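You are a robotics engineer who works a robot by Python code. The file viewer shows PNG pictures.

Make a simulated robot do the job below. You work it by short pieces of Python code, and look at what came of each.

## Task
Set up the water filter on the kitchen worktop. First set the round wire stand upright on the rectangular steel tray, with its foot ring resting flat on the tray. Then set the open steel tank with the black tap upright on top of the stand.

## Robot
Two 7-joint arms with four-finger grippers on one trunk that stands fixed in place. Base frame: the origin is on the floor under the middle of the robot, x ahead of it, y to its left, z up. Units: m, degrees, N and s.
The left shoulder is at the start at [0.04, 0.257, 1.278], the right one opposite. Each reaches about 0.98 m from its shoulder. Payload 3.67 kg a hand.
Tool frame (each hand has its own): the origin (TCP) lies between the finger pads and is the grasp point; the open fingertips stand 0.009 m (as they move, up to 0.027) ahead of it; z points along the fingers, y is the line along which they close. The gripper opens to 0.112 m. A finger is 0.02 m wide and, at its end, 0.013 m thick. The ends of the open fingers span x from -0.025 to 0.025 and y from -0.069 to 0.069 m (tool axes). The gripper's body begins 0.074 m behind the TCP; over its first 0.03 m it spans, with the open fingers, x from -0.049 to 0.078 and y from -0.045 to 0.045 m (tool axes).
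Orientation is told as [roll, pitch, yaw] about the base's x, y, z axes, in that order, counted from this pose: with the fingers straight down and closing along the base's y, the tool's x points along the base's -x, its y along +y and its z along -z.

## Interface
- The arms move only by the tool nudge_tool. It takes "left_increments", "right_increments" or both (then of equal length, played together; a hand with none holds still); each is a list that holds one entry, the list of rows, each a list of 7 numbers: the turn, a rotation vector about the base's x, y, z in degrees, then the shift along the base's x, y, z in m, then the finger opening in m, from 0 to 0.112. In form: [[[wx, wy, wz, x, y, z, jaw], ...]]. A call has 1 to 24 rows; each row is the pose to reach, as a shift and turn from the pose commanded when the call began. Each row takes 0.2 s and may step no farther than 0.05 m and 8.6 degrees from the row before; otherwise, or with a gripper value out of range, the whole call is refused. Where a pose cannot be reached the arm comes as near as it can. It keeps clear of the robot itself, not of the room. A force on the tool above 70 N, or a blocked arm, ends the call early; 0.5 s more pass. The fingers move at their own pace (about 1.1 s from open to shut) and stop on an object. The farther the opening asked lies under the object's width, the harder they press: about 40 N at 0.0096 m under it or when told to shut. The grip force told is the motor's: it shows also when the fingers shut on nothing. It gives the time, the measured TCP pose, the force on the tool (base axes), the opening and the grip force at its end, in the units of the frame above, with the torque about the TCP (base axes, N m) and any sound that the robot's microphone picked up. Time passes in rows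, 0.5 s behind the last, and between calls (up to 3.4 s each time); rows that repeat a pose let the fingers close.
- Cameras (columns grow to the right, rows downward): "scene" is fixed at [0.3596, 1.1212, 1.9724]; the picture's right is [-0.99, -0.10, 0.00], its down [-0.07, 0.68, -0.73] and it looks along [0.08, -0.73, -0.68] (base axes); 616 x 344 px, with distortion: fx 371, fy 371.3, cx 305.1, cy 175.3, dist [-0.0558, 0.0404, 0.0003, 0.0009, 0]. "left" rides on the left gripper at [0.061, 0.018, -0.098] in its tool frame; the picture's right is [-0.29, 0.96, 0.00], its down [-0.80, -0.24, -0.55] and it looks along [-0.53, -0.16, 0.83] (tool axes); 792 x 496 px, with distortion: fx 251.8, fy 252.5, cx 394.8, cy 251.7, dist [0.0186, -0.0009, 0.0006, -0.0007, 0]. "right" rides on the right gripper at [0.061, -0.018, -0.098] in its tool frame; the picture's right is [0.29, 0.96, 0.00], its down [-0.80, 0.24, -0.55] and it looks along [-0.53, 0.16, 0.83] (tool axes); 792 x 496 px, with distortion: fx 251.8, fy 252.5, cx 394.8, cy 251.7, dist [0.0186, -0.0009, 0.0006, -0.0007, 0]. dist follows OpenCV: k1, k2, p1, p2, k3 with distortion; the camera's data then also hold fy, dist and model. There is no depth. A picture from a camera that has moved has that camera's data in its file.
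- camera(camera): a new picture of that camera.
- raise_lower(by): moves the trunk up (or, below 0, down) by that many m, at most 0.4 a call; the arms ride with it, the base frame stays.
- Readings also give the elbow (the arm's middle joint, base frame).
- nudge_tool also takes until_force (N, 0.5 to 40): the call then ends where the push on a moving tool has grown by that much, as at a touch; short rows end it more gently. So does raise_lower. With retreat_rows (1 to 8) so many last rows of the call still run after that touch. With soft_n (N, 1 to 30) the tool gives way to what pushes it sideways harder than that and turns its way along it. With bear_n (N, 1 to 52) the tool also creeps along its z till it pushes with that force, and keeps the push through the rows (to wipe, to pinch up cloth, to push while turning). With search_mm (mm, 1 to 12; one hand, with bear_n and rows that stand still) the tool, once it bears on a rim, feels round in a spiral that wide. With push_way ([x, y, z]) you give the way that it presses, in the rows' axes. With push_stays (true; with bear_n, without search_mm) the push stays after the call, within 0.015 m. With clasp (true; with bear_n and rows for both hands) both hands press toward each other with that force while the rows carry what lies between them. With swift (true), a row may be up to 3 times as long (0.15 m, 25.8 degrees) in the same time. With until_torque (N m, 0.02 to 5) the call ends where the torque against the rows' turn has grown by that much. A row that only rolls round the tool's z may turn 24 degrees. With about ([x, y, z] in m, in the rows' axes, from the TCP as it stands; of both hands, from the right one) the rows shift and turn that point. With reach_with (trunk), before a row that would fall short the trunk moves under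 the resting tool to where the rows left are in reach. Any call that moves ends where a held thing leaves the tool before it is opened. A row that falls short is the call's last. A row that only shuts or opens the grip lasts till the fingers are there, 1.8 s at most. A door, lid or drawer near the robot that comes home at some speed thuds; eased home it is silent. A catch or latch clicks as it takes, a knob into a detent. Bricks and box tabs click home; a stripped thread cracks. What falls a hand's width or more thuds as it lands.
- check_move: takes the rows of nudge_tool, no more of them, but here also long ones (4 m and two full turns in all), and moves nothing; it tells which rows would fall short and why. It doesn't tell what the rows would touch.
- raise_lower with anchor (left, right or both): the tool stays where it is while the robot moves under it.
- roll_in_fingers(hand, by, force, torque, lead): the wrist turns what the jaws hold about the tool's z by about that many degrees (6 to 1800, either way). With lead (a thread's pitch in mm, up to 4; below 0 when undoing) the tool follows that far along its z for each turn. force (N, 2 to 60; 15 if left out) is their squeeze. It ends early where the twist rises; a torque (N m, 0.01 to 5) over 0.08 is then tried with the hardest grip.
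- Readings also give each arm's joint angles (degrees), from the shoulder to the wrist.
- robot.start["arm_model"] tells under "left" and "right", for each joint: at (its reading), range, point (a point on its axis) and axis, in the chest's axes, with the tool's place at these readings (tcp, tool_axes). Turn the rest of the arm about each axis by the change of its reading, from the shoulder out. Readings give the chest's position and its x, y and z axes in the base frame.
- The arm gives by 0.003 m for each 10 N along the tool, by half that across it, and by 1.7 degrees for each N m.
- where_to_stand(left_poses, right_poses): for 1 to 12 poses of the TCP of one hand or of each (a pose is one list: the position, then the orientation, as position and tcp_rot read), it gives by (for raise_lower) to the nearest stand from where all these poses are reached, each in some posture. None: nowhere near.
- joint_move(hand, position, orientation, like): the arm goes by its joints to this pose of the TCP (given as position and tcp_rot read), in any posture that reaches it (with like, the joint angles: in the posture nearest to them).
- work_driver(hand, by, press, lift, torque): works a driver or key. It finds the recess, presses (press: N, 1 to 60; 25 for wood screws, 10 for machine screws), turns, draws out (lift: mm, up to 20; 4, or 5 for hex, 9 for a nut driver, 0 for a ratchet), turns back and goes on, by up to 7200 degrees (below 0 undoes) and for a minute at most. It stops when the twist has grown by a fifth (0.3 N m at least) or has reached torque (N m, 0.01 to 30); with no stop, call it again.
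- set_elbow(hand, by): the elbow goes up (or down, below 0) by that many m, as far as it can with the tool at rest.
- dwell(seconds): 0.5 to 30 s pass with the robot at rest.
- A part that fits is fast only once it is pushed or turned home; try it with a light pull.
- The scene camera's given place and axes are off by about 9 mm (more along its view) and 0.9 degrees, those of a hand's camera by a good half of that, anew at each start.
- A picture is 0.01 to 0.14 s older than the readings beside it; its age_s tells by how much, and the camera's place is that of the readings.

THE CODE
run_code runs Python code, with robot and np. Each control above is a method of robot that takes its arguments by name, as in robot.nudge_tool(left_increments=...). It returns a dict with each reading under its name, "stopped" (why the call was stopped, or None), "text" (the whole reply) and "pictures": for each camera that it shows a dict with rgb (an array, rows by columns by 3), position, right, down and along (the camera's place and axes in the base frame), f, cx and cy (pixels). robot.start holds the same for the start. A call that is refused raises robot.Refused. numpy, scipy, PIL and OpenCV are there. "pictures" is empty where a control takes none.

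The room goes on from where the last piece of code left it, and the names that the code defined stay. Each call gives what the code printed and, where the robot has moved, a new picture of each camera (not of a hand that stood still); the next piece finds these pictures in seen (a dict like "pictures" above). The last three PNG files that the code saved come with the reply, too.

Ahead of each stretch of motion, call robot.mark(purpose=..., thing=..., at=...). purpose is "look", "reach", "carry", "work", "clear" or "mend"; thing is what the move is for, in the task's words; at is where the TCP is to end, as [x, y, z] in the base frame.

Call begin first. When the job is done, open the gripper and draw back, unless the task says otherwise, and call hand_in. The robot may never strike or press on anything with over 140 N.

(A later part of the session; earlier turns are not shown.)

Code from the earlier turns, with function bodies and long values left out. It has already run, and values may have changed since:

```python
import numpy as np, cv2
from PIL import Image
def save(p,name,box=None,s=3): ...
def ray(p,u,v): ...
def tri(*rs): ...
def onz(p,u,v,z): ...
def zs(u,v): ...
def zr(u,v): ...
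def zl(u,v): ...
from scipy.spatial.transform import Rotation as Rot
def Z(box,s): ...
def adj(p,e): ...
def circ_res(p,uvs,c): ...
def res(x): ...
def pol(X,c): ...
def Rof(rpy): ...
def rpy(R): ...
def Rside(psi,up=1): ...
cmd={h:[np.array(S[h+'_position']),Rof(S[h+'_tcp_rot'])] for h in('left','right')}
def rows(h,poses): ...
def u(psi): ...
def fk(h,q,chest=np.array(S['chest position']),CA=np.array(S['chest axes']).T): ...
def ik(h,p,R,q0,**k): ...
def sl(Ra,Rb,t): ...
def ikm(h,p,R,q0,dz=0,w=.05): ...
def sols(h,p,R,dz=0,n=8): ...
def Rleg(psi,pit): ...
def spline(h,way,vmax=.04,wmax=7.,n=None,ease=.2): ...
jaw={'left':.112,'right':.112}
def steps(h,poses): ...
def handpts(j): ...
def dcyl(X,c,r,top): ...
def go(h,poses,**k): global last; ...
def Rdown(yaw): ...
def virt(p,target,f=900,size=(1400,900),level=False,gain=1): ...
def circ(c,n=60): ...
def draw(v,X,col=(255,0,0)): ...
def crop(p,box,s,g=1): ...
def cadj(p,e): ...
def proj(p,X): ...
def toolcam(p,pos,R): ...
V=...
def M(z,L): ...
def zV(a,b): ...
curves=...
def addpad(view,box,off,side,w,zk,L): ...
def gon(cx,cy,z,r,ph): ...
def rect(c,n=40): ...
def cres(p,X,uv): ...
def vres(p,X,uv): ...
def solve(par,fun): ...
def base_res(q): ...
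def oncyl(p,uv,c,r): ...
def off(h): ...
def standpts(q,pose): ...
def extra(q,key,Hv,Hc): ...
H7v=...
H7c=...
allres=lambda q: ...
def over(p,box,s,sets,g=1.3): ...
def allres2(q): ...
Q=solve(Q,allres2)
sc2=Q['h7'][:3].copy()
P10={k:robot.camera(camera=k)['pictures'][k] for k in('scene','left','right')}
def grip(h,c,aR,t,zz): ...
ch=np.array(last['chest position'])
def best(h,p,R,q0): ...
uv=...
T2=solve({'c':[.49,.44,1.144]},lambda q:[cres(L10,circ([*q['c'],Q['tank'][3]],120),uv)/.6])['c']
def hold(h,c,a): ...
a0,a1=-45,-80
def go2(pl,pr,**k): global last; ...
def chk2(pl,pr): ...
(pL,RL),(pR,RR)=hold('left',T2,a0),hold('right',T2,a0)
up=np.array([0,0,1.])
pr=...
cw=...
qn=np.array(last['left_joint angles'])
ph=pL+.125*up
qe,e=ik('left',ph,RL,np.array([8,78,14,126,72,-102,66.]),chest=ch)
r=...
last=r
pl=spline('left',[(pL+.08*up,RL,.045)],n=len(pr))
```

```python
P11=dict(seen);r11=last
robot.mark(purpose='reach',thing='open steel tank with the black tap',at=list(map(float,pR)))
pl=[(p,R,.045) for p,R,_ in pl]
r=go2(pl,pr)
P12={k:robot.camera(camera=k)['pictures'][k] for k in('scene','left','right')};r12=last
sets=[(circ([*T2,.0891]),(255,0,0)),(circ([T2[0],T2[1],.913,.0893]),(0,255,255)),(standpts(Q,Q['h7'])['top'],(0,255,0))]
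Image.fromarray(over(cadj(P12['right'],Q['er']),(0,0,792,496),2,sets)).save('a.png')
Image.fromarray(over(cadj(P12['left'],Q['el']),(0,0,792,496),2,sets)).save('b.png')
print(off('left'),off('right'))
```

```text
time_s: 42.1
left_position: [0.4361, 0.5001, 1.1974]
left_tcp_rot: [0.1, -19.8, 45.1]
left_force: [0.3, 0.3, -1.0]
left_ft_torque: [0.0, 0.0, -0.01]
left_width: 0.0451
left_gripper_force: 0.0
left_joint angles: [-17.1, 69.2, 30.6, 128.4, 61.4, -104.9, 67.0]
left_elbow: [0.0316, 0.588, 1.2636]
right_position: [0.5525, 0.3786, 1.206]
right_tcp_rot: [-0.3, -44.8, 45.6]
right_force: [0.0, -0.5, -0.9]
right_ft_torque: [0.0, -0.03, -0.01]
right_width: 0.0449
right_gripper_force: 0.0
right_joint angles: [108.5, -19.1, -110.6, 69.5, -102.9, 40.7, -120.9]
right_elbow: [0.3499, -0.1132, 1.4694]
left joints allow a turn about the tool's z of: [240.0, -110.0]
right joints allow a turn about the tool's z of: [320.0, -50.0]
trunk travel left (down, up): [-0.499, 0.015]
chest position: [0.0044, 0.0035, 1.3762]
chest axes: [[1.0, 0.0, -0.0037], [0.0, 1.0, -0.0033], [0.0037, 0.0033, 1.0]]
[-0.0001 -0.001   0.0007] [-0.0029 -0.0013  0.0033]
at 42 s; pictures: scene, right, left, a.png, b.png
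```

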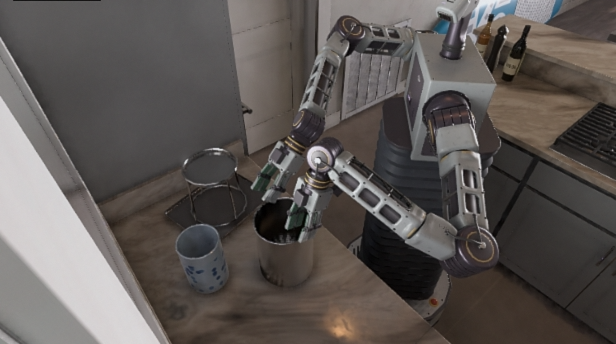

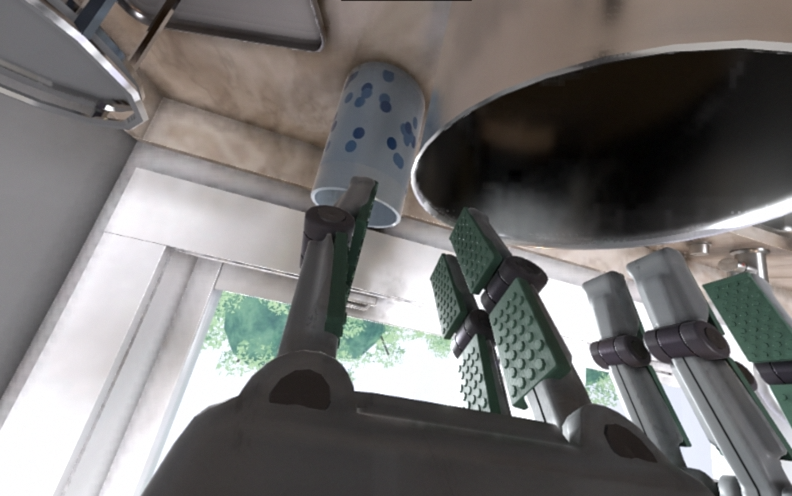

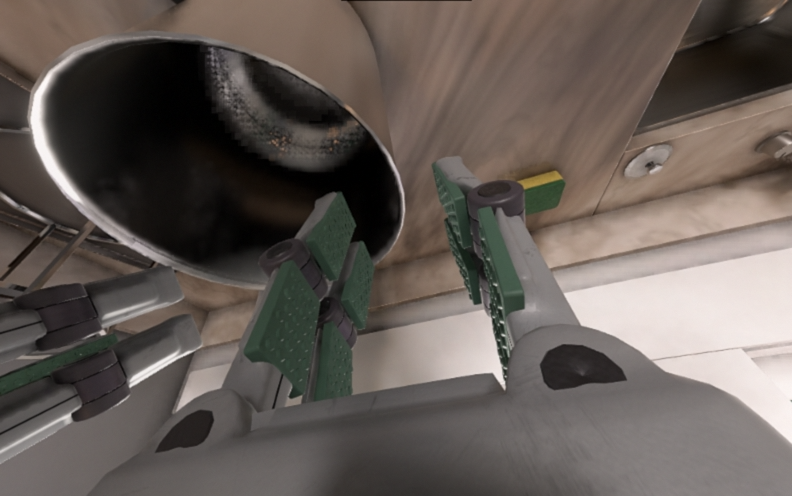

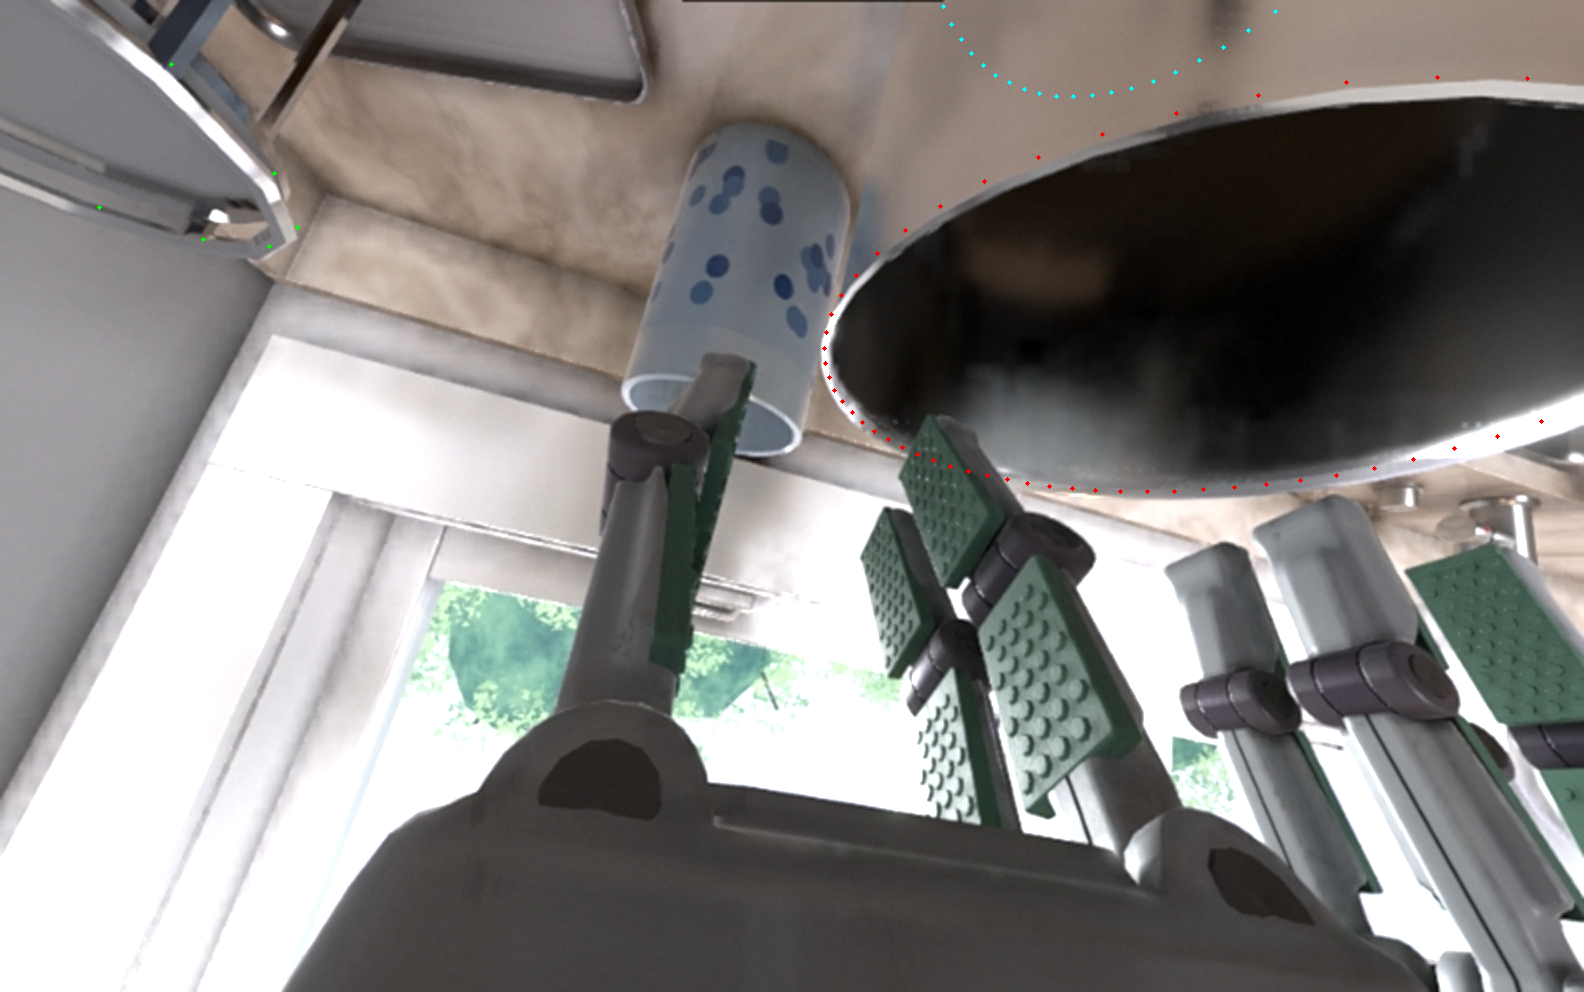

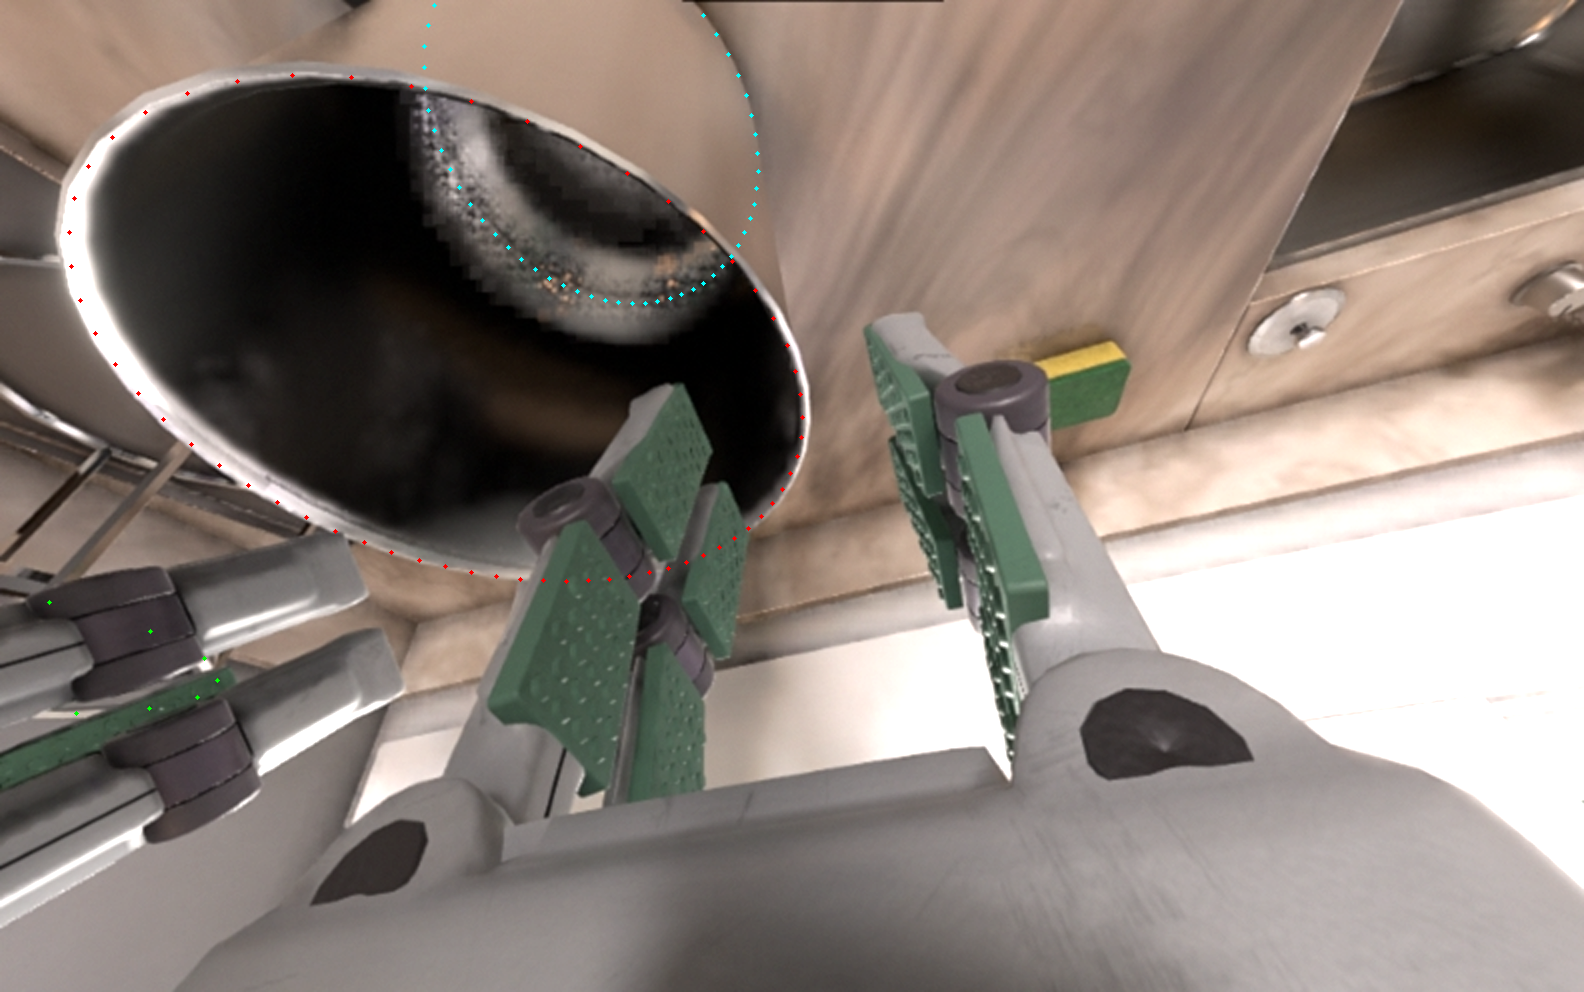

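```python
z2=Z((0,0),2);V['r12']=(P12['right'],'er');V['l12']=(P12['left'],'el');V['l10']=(P10['left'],'el')
t2obs=[('l10',uv),('r12',M(z2,[(1500,89),(1350,98),(1180,124),(1010,180),(890,255),(838,310),(826,355),(850,413),(1100,490),(1300,482),(1480,446),(1570,415)])),
 ('l12',M(z2,[(72,230),(95,152),(160,101),(300,72),(440,88),(580,140),(700,222),(770,305),(805,400),(785,492),(450,568),(270,497),(150,400),(90,310)]))]
H7v['top'].append(('r12',M(z2,[(268,188),(290,238),(258,253),(192,243),(85,210)])))
H7c['top'].append(('r12',M(z2,[(90,18),(200,118),(20,185)])))
curves['cup'].append(('r12',M(z2,[(626,392),(665,379),(770,410),(799,440),(765,452)])))
Q['t2']=T2
def allres3(q):return allres2(q)+[cres(cadj(V[k][0],q[V[k][1]]),circ([*q['t2'],q['tank'][3]],120),w)/.8 for k,w in t2obs]+[np.array([(q['t2'][2]-q['tank'][2])/.0002])]
Qn=solve(Q,allres3)
print([round(float(np.sqrt((a**2).mean())),1) for a in allres3(Qn)[-18:]])
for k,w in t2obs[1:]:solve({'c':T2},lambda q:[cres(cadj(V[k][0],Qn[V[k][1]]),circ([*q['c'],Qn['tank'][3]],120),w)/.8])
```

```text
cost 308.8 593
es [-0.0022  0.007  -0.0145 -0.0011 -0.0003  0.0012] +- [0.0032 0.0032 0.0021 0.0028 0.0027 0.0022]
er [-0.0053 -0.0059 -0.0019  0.0069 -0.007   0.0006] +- [0.0002 0.0004 0.0003 0.0009 0.0006 0.0007]
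el [-0.0006  0.0004  0.0029  0.0012 -0.0033  0.0064] +- [0.0002 0.0003 0.0003 0.0009 0.0009 0.0011]
stand [0.2666 0.6358 1.1149 0.0955 0.9155 0.1062 0.0315] +- [0.0004 0.0004 0.0003 0.0002 0.0005 0.0002 0.0024]
tank [0.5148 0.4441 1.1441 0.0891] +- [0.0002 0.0002 0.0004 0.0002]
cup [0.7408 0.5169 1.1038 0.0615] +- [0.0008 0.0005 0.0008 0.0004]
tray [0.7935 0.2083 0.9252 1.023  0.324  0.2685] +- [0.001  0.0007 0.0012 0.0041 0.0016 0.001 ]
pad [0.0252 0.0055 0.0095 0.0239 0.0461 0.0017] +- [0.0002 0.0002 0.0005 0.0006 0.0003 0.0002]
h5 [ 0.7939  0.204   1.2699 -0.001  -0.0258  0.1498] +- [0.001  0.0007 0.0003 0.0031 0.0039 0.0058]
h7 [0.7925 0.2075 1.1205 0.0017 0.0024 0.1472] +- [0.0007 0.0004 0.0005 0.0025 0.0027 0.0034]
tb [0.0892] +- [0.0004]
t2 [0.4968 0.4426 1.1442] +- [0.0002 0.0002 0.0003]
[1.1, 0.7, 1.3, 0.4, 0.6, 2.4, 1.4, 0.8, 0.4, 1.5, 0.8, 0.4, 1.6, 0.6, 1.4, 1.0, 1.1, 0.3]
cost 4.2 12
c [0.4969 0.4428 1.1441] +- [0.0003 0.0003 0.0003]
cost 4.4 14
c [0.4966 0.4427 1.1439] +- [0.0002 0.0002 0.0004]
at 42 s; pictures: none, as the robot has not moved
```

```python
Q=Qn;T2=Q['t2'].copy()
(pL,RL),(pR,RR)=hold('left',T2,a0),hold('right',T2,a0)
gl=pL-off('left');gr=pR-off('right')
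pl=spline('left',[(gl+.03*up,RL,.045),(gl,RL,.032)],n=6);pr=spline('right',[(gr+.03*up,RR,.045),(gr,RR,.032)],n=6)
r=go2(pl,pr)
el_,er_=pL-np.array(r['left_position']),pR-np.array(r['right_position']);print(el_,er_)
if not r['stopped'] and max(np.linalg.norm(r['left_force']),np.linalg.norm(r['right_force']))<4 and max(np.abs(el_).max(),np.abs(er_).max())<.004:
    r=go2([(gl+el_,RL,.022),(gl+el_,RL,0.)],[(gr+er_,RR,.026),(gr+er_,RR,0.)])
```

```text
time_s: 43.7
left_position: [0.434, 0.5024, 1.1154]
left_tcp_rot: [-0.1, -19.7, 45.0]
left_force: [-0.1, -0.4, -0.4]
left_ft_torque: [0.0, 0.01, 0.04]
left_width: 0.0325
left_gripper_force: 0.0
left_joint angles: [-23.6, 63.8, 26.6, 128.1, 52.3, -97.1, 65.8]
left_elbow: [0.0103, 0.5789, 1.2356]
right_position: [0.5553, 0.3815, 1.1223]
right_tcp_rot: [0.1, -44.7, 45.2]
right_force: [-0.1, 0.5, 2.7]
right_ft_torque: [-0.08, 0.13, -0.09]
right_width: 0.0322
right_gripper_force: 0.4
right_joint angles: [96.6, -20.1, -111.2, 65.9, -115.0, 40.5, -118.5]
right_elbow: [0.3592, -0.1077, 1.4034]
left joints allow a turn about the tool's z of: [240.0, -130.0]
right joints allow a turn about the tool's z of: [220.0, -50.0]
trunk travel left (down, up): [-0.499, 0.015]
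chest position: [0.0055, 0.0061, 1.3769]
chest axes: [[1.0, 0.0, -0.0035], [-0.0001, 1.0, -0.0034], [0.0035, 0.0034, 1.0]]
[ 0.0014 -0.0005  0.0018] [-0.0007 -0.0009  0.0009]
time_s: 44.4
left_position: [0.4352, 0.5005, 1.1164]
left_tcp_rot: [0.7, -19.4, 43.9]
left_force: [0.3, -5.7, 0.7]
left_ft_torque: [0.46, 0.58, -0.58]
left_width: 0.0088
left_gripper_force: 39.2
left_joint angles: [-22.9, 64.8, 25.7, 128.0, 53.0, -97.4, 65.8]
left_elbow: [0.0131, 0.5786, 1.2417]
right_position: [0.5539, 0.3827, 1.1223]
right_tcp_rot: [-0.4, -44.7, 45.2]
right_force: [0.0, 6.9, 0.9]
right_ft_torque: [-0.4, -0.04, -0.24]
right_width: 0.0127
right_gripper_force: 39.6
right_joint angles: [96.8, -20.4, -111.4, 66.0, -115.5, 41.0, -117.6]
right_elbow: [0.3596, -0.1057, 1.4]
left joints allow a turn about the tool's z of: [240.0, -130.0]
right joints allow a turn about the tool's z of: [220.0, -50.0]
trunk travel left (down, up): [-0.499, 0.015]
chest position: [0.0057, 0.0064, 1.3768]
chest axes: [[1.0, 0.0, -0.0037], [-0.0001, 1.0, -0.0037], [0.0037, 0.0037, 1.0]]
at 44 s; pictures: scene, right, left
```

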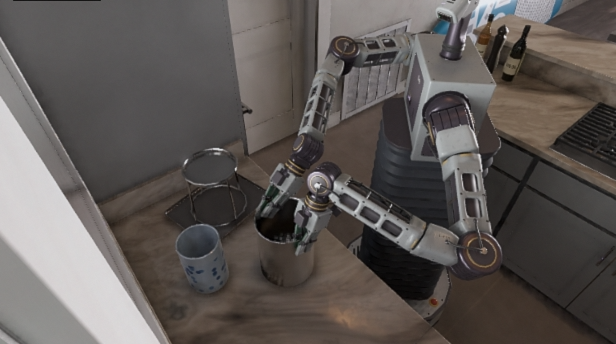

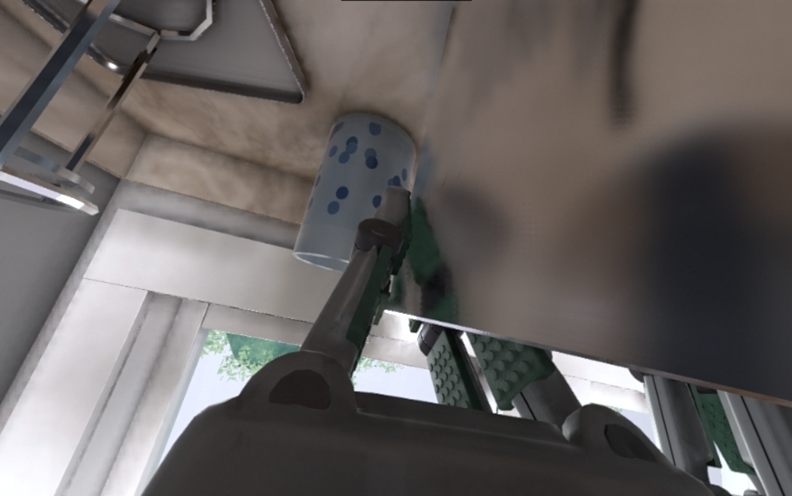

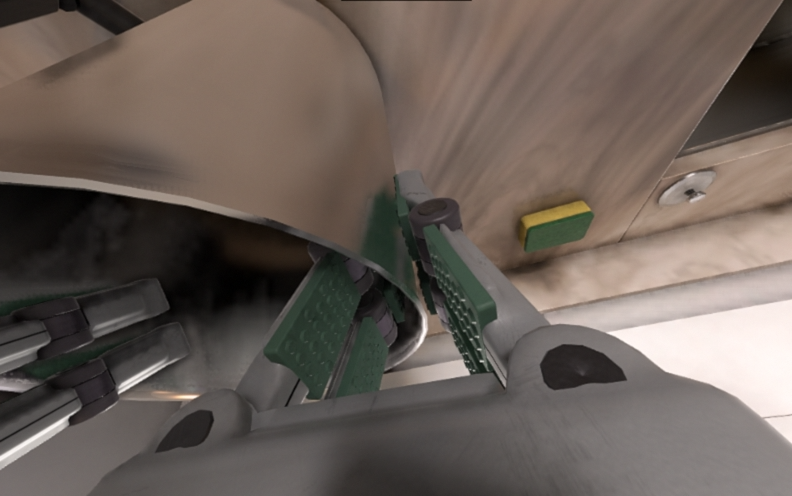

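```python
P13={k:robot.camera(camera=k)['pictures'][k] for k in('scene','left','right')};r13=last
robot.mark(purpose='carry',thing='open steel tank with the black tap',at=list(map(float,hold('left',[sc2[0],sc2[1],1.34],a1)[0])))
def rigid(c0,seq,j=(0.,0.)):
    out=[]
    for h,jj in zip(('left','right'),j):
        p,R=cmd[h];out.append([(np.array(c)+D@(p-c0),D@R,jj) for c,D in seq])
    return out
I3=np.eye(3);cc=T2.copy()
r=go2(*rigid(cc,[(cc+d*up,I3) for d in(.002,.006,.011,.016,.02)]));cc=cc+.02*up
P14={k:robot.camera(camera=k)['pictures'][k] for k in('scene','left','right')};r14=last
Image.fromarray(np.vstack([np.hstack([P13[k]['rgb'],P14[k]['rgb']]) for k in('left','right')])).save('a.png')
```

```text
time_s: 46.0
left_position: [0.4365, 0.5008, 1.1352]
left_tcp_rot: [1.0, -19.7, 43.3]
left_force: [-2.1, -5.8, -6.3]
left_ft_torque: [0.44, 0.31, -0.7]
left_width: 0.0088
left_gripper_force: 39.1
left_joint angles: [-22.4, 66.1, 27.3, 128.5, 54.8, -98.9, 65.5]
left_elbow: [0.0171, 0.5832, 1.2471]
right_position: [0.5549, 0.3819, 1.1422]
right_tcp_rot: [-0.4, -45.0, 45.0]
right_force: [1.2, 7.5, -4.1]
right_ft_torque: [-0.19, -0.2, -0.2]
right_width: 0.0139
right_gripper_force: 37.6
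right_joint angles: [98.4, -19.6, -110.1, 67.3, -114.5, 41.9, -118.1]
right_elbow: [0.3595, -0.1099, 1.4128]
left joints allow a turn about the tool's z of: [240.0, -120.0]
right joints allow a turn about the tool's z of: [230.0, -50.0]
trunk travel left (down, up): [-0.499, 0.015]
chest position: [0.006, 0.0053, 1.3772]
chest axes: [[1.0, 0.0, -0.0044], [0.0, 1.0, -0.0039], [0.0044, 0.0039, 1.0]]
at 46 s; pictures: scene, right, left, a.png
```

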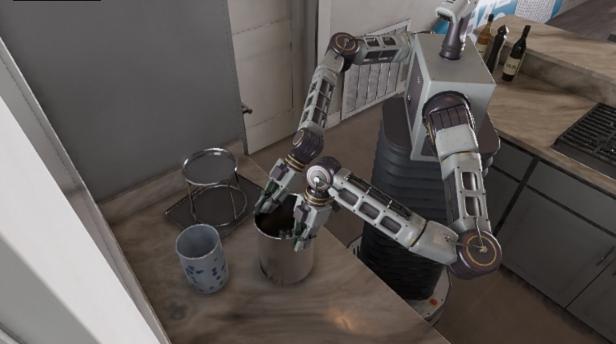

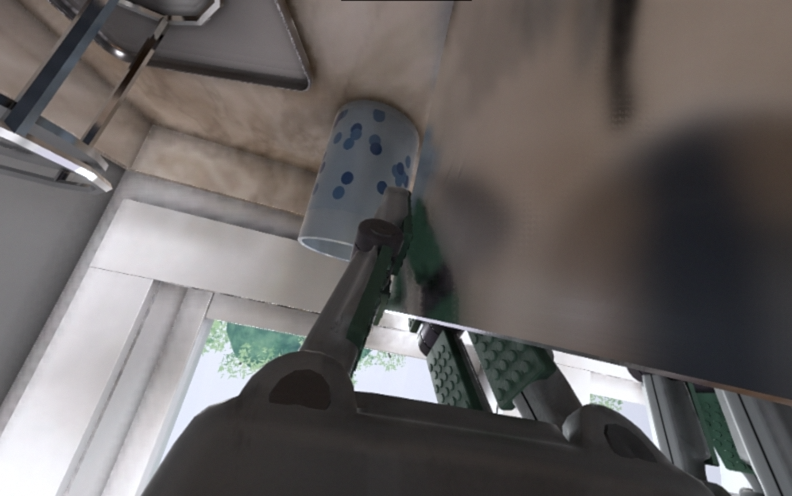

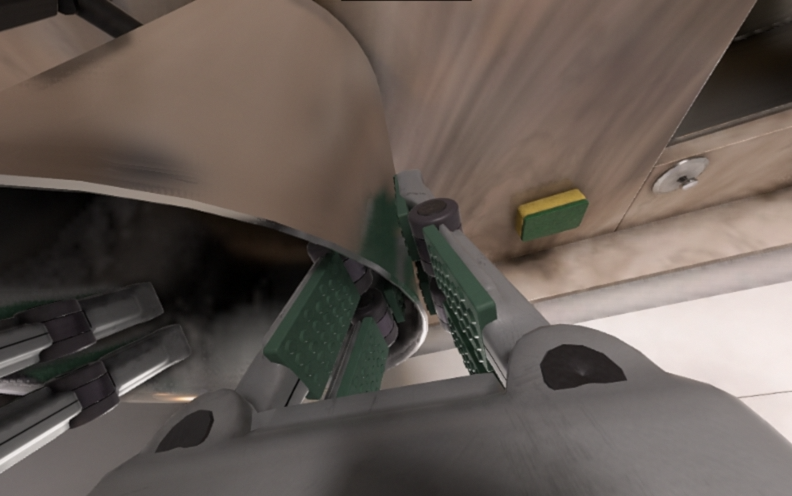

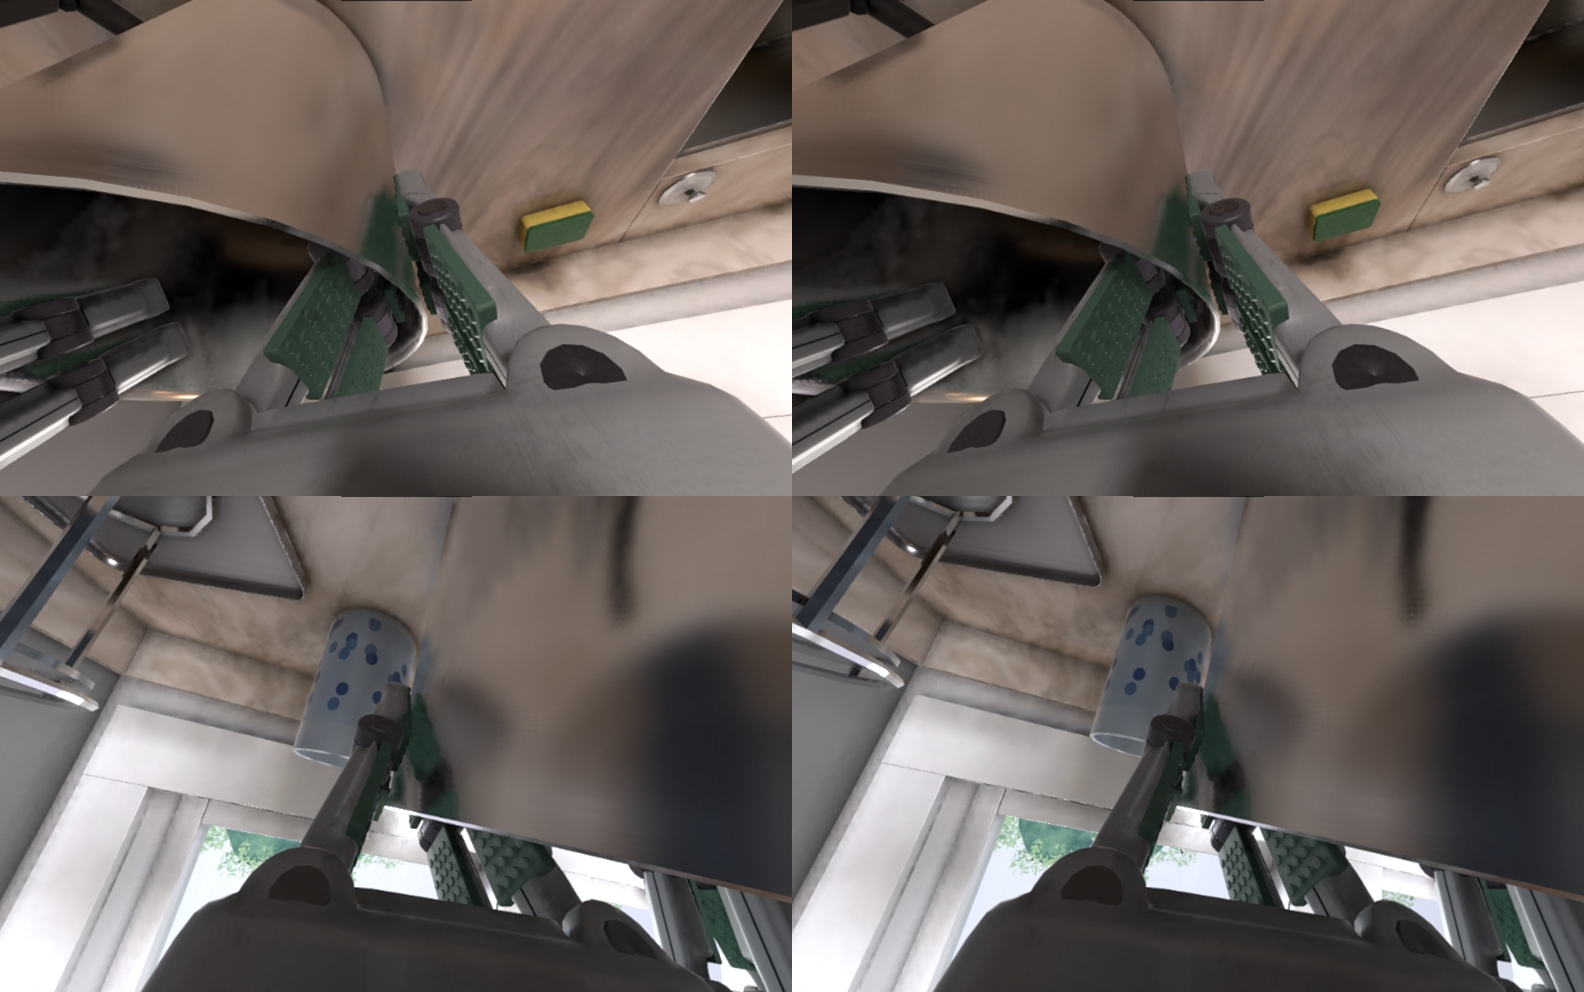

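```python
def Dz(a):return Rot.from_euler('z',a,degrees=True).as_matrix()
def objpath(c0,way,**k):
    cmd['o']=[np.array(c0),I3];jaw['o']=0
    ps_=spline('o',[(np.array(c),D,0) for c,D in way],**k);del cmd['o'];return [(p,R) for p,R,_ in ps_]
sc2=np.array([.793,.2085,1.119])
rest=[(T2+[0,0,.1],I3),(T2+[.03,-.028,.185],Dz(-4)),([.62,.34,1.375],Dz(-16)),([sc2[0],sc2[1],1.38],Dz(-35)),([sc2[0],sc2[1],1.338],Dz(-35))]
if chk2(*rigid(cc,rest)):
    r=go2(*rigid(cc,objpath(cc,[(T2+.09*up,I3)],n=6)));cc=T2+.09*up
P15={k:robot.camera(camera=k)['pictures'][k] for k in('scene','left','right')}
Image.fromarray(np.vstack([np.hstack([P14[k]['rgb'],P15[k]['rgb']]) for k in('left','right')])).save('a.png')
```

```text
left hand would fall short: row 4 (row 4: joint 1, 2 at its end (1 is at the shoulder); short by 0.006 m and 0.0 degrees; another posture of the arm reaches the last pose; with reach_with the robot looks for a place from which the rows are in reach)
at 46 s; pictures: scene, a.png
```

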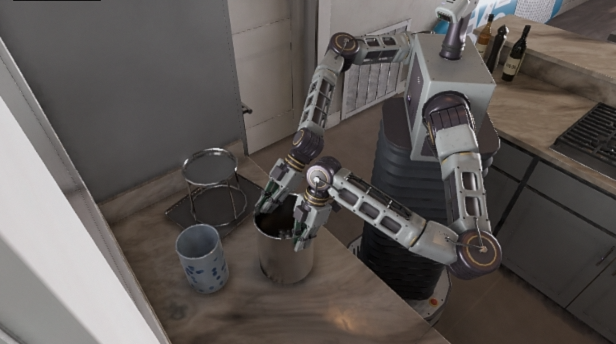

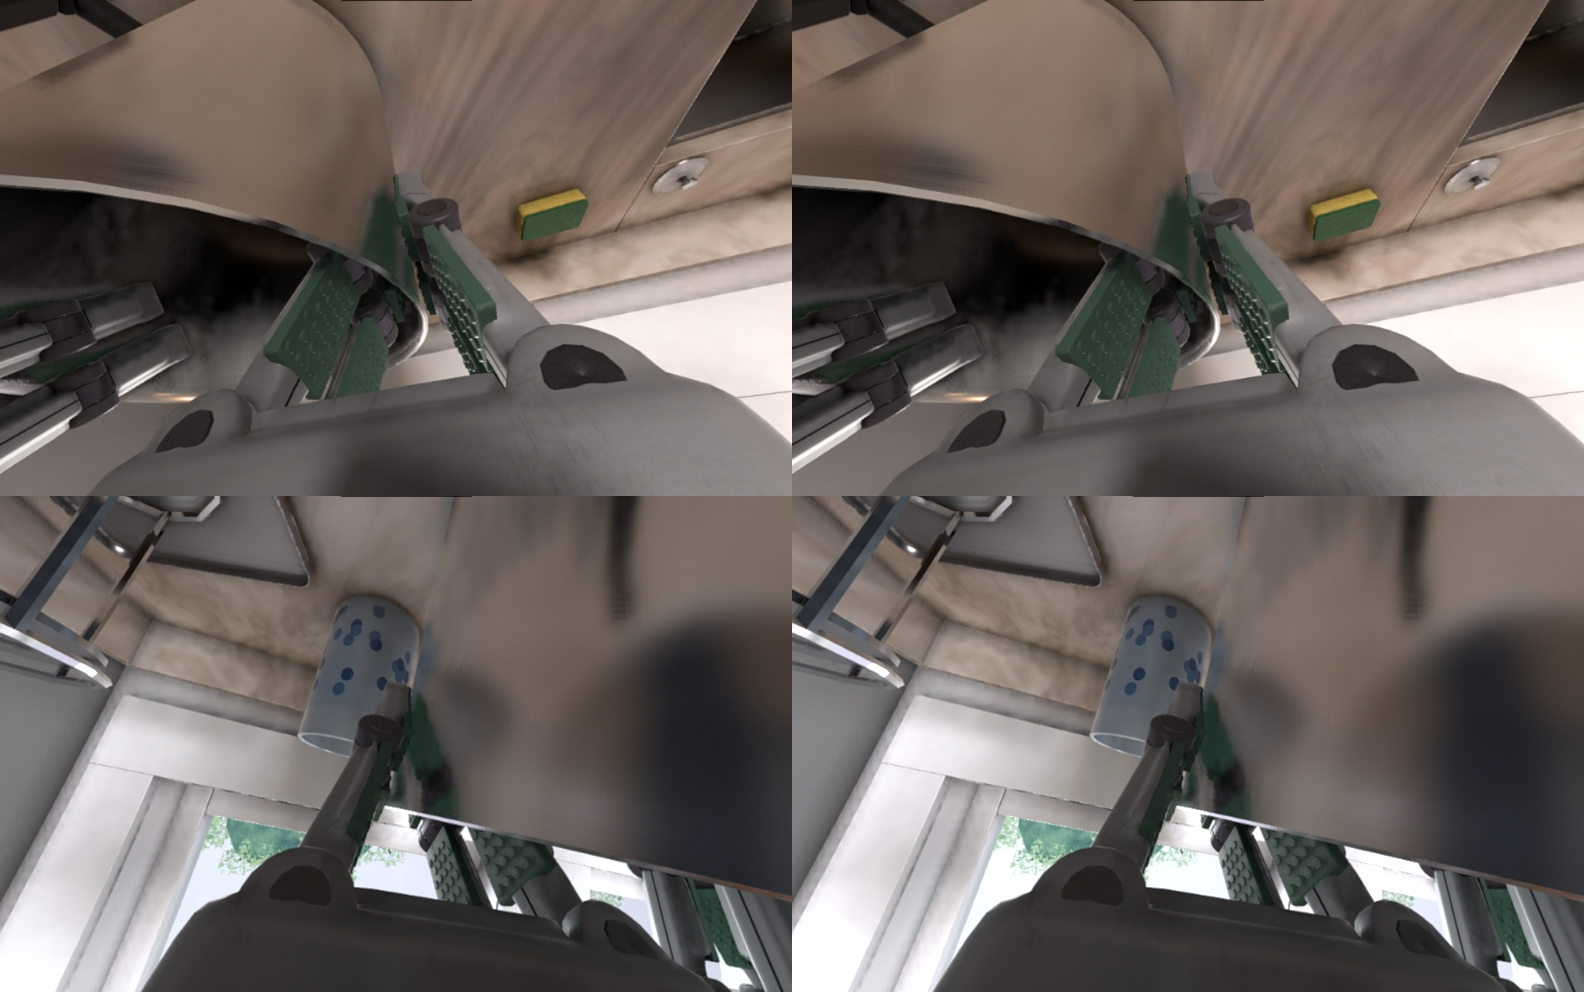

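```python
end=np.array([sc2[0],sc2[1],1.378])
cands={}
for nm,way in {
 'a':[(T2+[.03,-.025,.07],Dz(-3)),(T2+[.08,-.07,.15],Dz(-9)),([.625,.335,1.37],Dz(-15)),([.70,.28,1.378],Dz(-24)),(end,Dz(-35))],
 'b':[(T2+[.05,-.045,.05],Dz(-5)),(T2+[.095,-.085,.12],Dz(-10)),([.62,.338,1.36],Dz(-15)),([.70,.28,1.378],Dz(-24)),(end,Dz(-35))],
 'c':[(T2+[.01,-.01,.08],Dz(0)),(T2+[.05,-.045,.17],Dz(-2)),([.625,.335,1.372],Dz(-10)),([.70,.28,1.378],Dz(-22)),(end,Dz(-35))],
 'd':[(T2+[.03,-.025,.07],Dz(0)),(T2+[.08,-.07,.15],Dz(-3)),([.625,.335,1.37],Dz(-10)),([.70,.28,1.378],Dz(-22)),(end,Dz(-35))]}.items():
    seq=objpath(cc,way,n=22);cands[nm]=way
    cl=np.min([[dcyl(circ([c[0],c[1],c[2]-.232,.09]),sc2,.11,1.123),dcyl(circ([c[0],c[1],c[2]-.232,.09]),Q['cup'],.063,1.105)] for c,D in seq],0)
    print(nm,cl);chk2(*rigid(cc,seq+[(end-.042*up,Dz(-35)),(end+.04*up,Dz(-35))]))
    q=np.array(last['left_joint angles']);o=[]
    for p,R,j in rigid(cc,seq)[0]:
        q,e=ik('left',p,R,q,chest=ch);o.append(q[[0,1,5]].round(0))
    print(np.array(o)[1::2].T)
```

```text
a [0.019 0.063]
every row is in reach
[[ -17.   -6.   18.   36.   54.   69.   73.   76.   80.   82.   83.]
 [  67.   72.   71.   64.   63.   59.   51.   42.   34.   28.   24.]
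 [-100. -101. -106. -113. -115. -115. -114. -112. -109. -106. -105.]]
b [0.014 0.063]
every row is in reach
[[ -16.    0.   22.   36.   50.   65.   72.   75.   79.   82.   83.]
 [  68.   71.   65.   59.   59.   59.   51.   42.   34.   28.   24.]
 [ -98.  -98. -106. -113. -115. -115. -115. -113. -109. -106. -105.]]
c [0.019 0.066]
every row is in reach
[[ -18.  -10.    4.   34.   59.   72.   75.   78.   81.   83.   84.]
 [  66.   69.   78.   70.   69.   62.   53.   45.   36.   29.   25.]
 [-101. -105. -105. -115. -115. -115. -114. -112. -108. -105. -104.]]
d [0.019 0.063]
every row is in reach
[[ -16.   -5.   20.   38.   58.   72.   75.   78.   81.   83.   84.]
 [  67.   72.   70.   65.   65.   61.   52.   44.   35.   29.   25.]
 [-100. -102. -108. -115. -115. -115. -114. -111. -108. -105. -104.]]
at 46 s; pictures: scene
```

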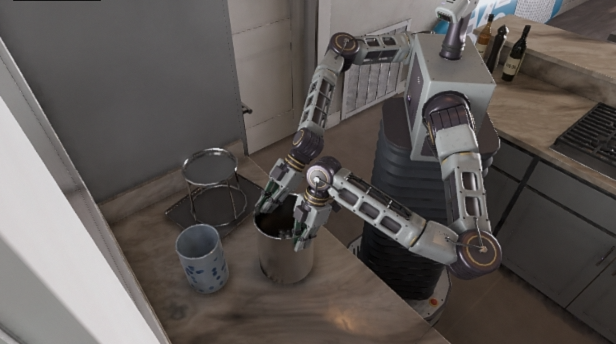

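```python
w=cands['a'][:2]
seq=objpath(cc,w,n=14);pl,pr=rigid(cc,seq);print(steps('left',pl))
r=go2(pl,pr);cc=np.array(w[-1][0])
```

```text
(14, np.float64(0.014717204679786463), np.float64(0.8633913630019405))
time_s: 49.2
left_position: [0.5265, 0.4386, 1.2647]
left_tcp_rot: [0.8, -19.6, 34.5]
left_force: [-1.6, -5.5, -5.9]
left_ft_torque: [0.41, 0.4, -0.64]
left_width: 0.0088
left_gripper_force: 39.6
left_joint angles: [-15.8, 111.4, 21.1, 116.8, 91.2, -77.9, 70.3]
left_elbow: [0.1081, 0.5776, 1.5076]
right_position: [0.6255, 0.3034, 1.2709]
right_tcp_rot: [-0.8, -44.9, 36.6]
right_force: [2.1, 6.2, -3.9]
right_ft_torque: [-0.21, -0.31, -0.11]
right_width: 0.0139
right_gripper_force: 37.5
right_joint angles: [108.1, -8.9, -103.0, 71.2, -104.7, 50.4, -123.9]
right_elbow: [0.3678, -0.1714, 1.4814]
left joints allow a turn about the tool's z of: [240.0, -100.0]
right joints allow a turn about the tool's z of: [320.0, -40.0]
trunk travel left (down, up): [-0.499, 0.015]
chest position: [0.0065, 0.0051, 1.3786]
chest axes: [[1.0, 0.0, -0.0053], [0.0, 1.0, -0.0032], [0.0053, 0.0032, 1.0]]
at 49 s; pictures: scene, right, left
```

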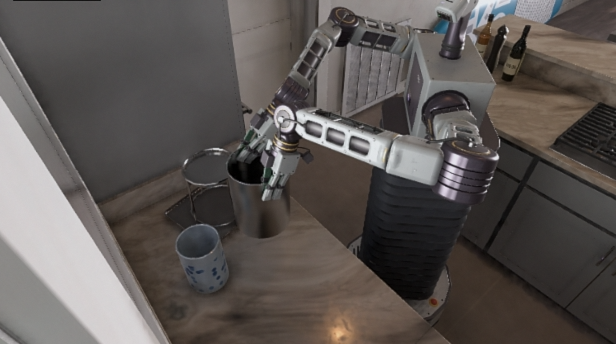

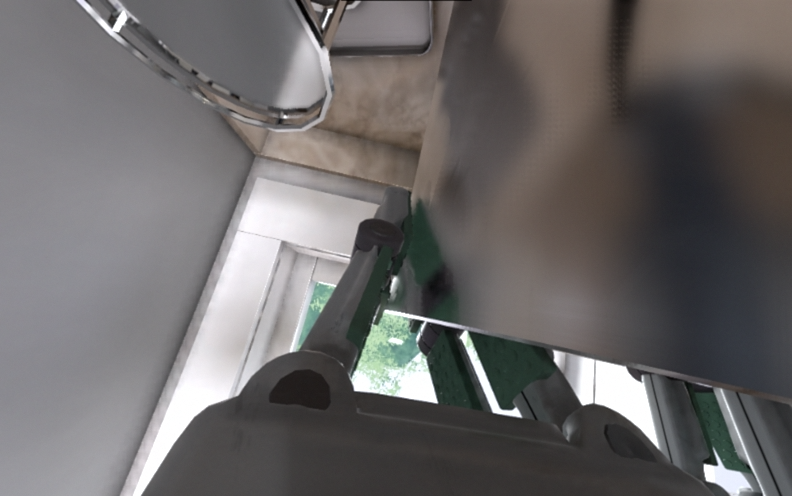

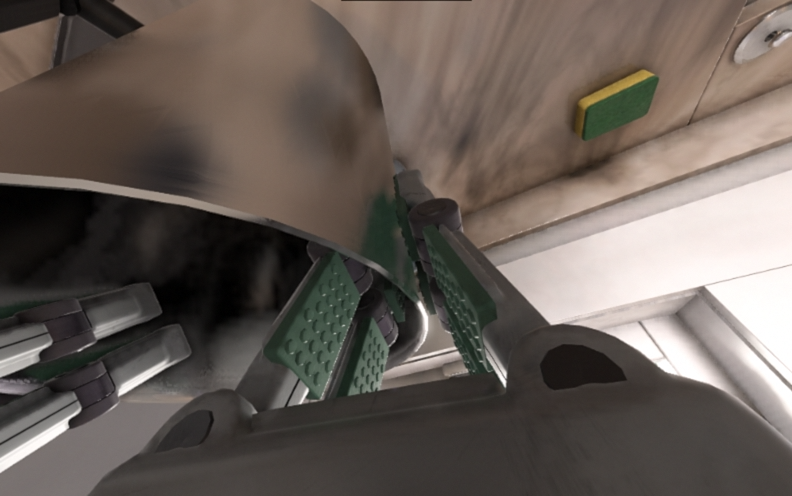

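```python
P16={k:robot.camera(camera=k)['pictures'][k] for k in('scene','left','right')};r16=last
for da in(-11,-16,-21,-26):
    way=[([.60,.355,1.35],Dz(da*.15)),([.64,.325,1.378],Dz(da*.3)),([.71,.272,1.38],Dz(da*.62)),(end,Dz(da))]
    seq=objpath(cc,way,n=17)
    print(da);chk2(*rigid(cc,seq+[(end-.042*up,Dz(da)),(end,Dz(da))]+[(end+[d,0,0],Dz(da)) for d in(.005,.01,.02,.03)]))
Image.fromarray(crop(P16['right'],(60,0,460,160),4,1.2)).save('a.png')
```

```text
-11
left hand would fall short: row 20, 21, 22, 23 (row 20: joint 1, 2 at its end (1 is at the shoulder); short by 0.006 m and 0.0 degrees; another posture of the arm reaches the last pose; with reach_with the robot looks for a place from which the rows are in reach)
right hand would fall short: row 23 (row 23: joint 7 at its end (1 is at the shoulder); short by 0.003 m and 0.0 degrees; no clear posture reaches the last pose from here; it does with the tool turned by [13.0, -27.0, 0.0] degrees about the base axes; with reach_with the robot looks for a place from which the rows are in reach)
-16
left hand would fall short: row 20, 21, 22, 23 (row 20: joint 1, 2 at its end (1 is at the shoulder); short by 0.006 m and 0.0 degrees; another posture of the arm reaches the last pose; with reach_with the robot looks for a place from which the rows are in reach)
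-21
left hand would fall short: row 17, 20, 21, 22, 23 (row 17: joint 1, 2 at its end (1 is at the shoulder); short by 0.004 m and 0.0 degrees; another posture of the arm reaches the last pose; with reach_with the robot looks for a place from which the rows are in reach)
-26
left hand would fall short: row 17, 19, 20, 21, 22, 23 (row 17: joint 1, 2 at its end (1 is at the shoulder); short by 0.007 m and 0.0 degrees; another posture of the arm reaches the last pose; with reach_with the robot looks for a place from which the rows are in reach)
at 49 s; pictures: scene, a.png
```

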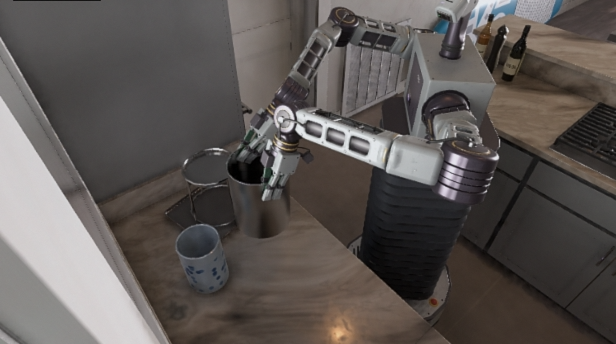

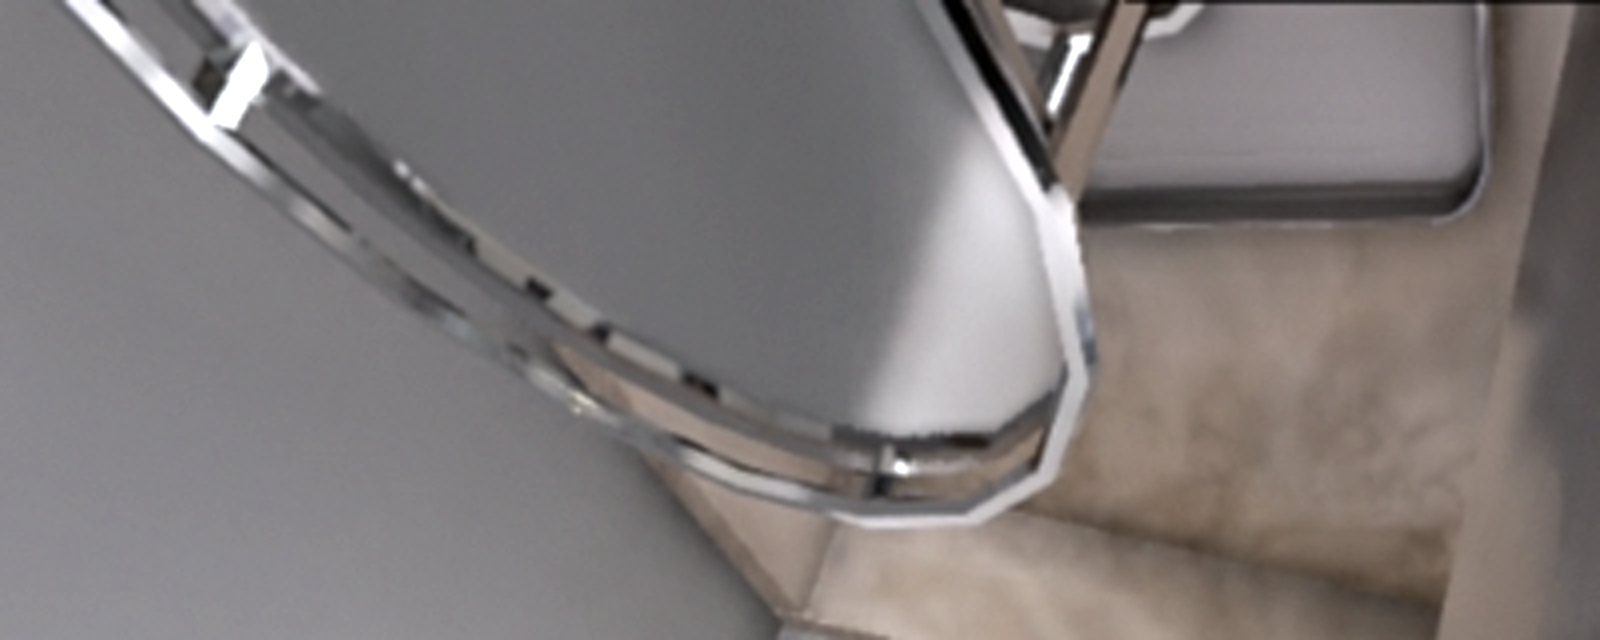

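```python
def tankpts(t,R_=.0891,H=.232,n=120):
    a=np.array([t[3],t[4],1.]);a/=np.linalg.norm(a);D=Rot.from_rotvec(np.cross([0,0,1],a)).as_matrix()
    return circ([0,0,0,R_],n)@D.T+t[:3],circ([0,0,-H,Q['tb'][0]],n)@D.T+t[:3],a
rim,bt,_=tankpts(np.r_[cc,0,0],n=90)
sets=[(rim,(255,0,0)),(bt,(0,255,255))]
Image.fromarray(over(cadj(P16['left'],Q['el']),(0,0,450,400),4,sets,1.6)).save('a.png')
Image.fromarray(over(cadj(P16['right'],Q['er']),(350,0,792,420),3,sets,1.5)).save('b.png')
Image.fromarray(over(cadj(P16['scene'],Q['es']),(170,130,310,250),10,sets,1.8)).save('c.png')
```

```text
at 49 s; pictures: a.png, b.png, c.png
```

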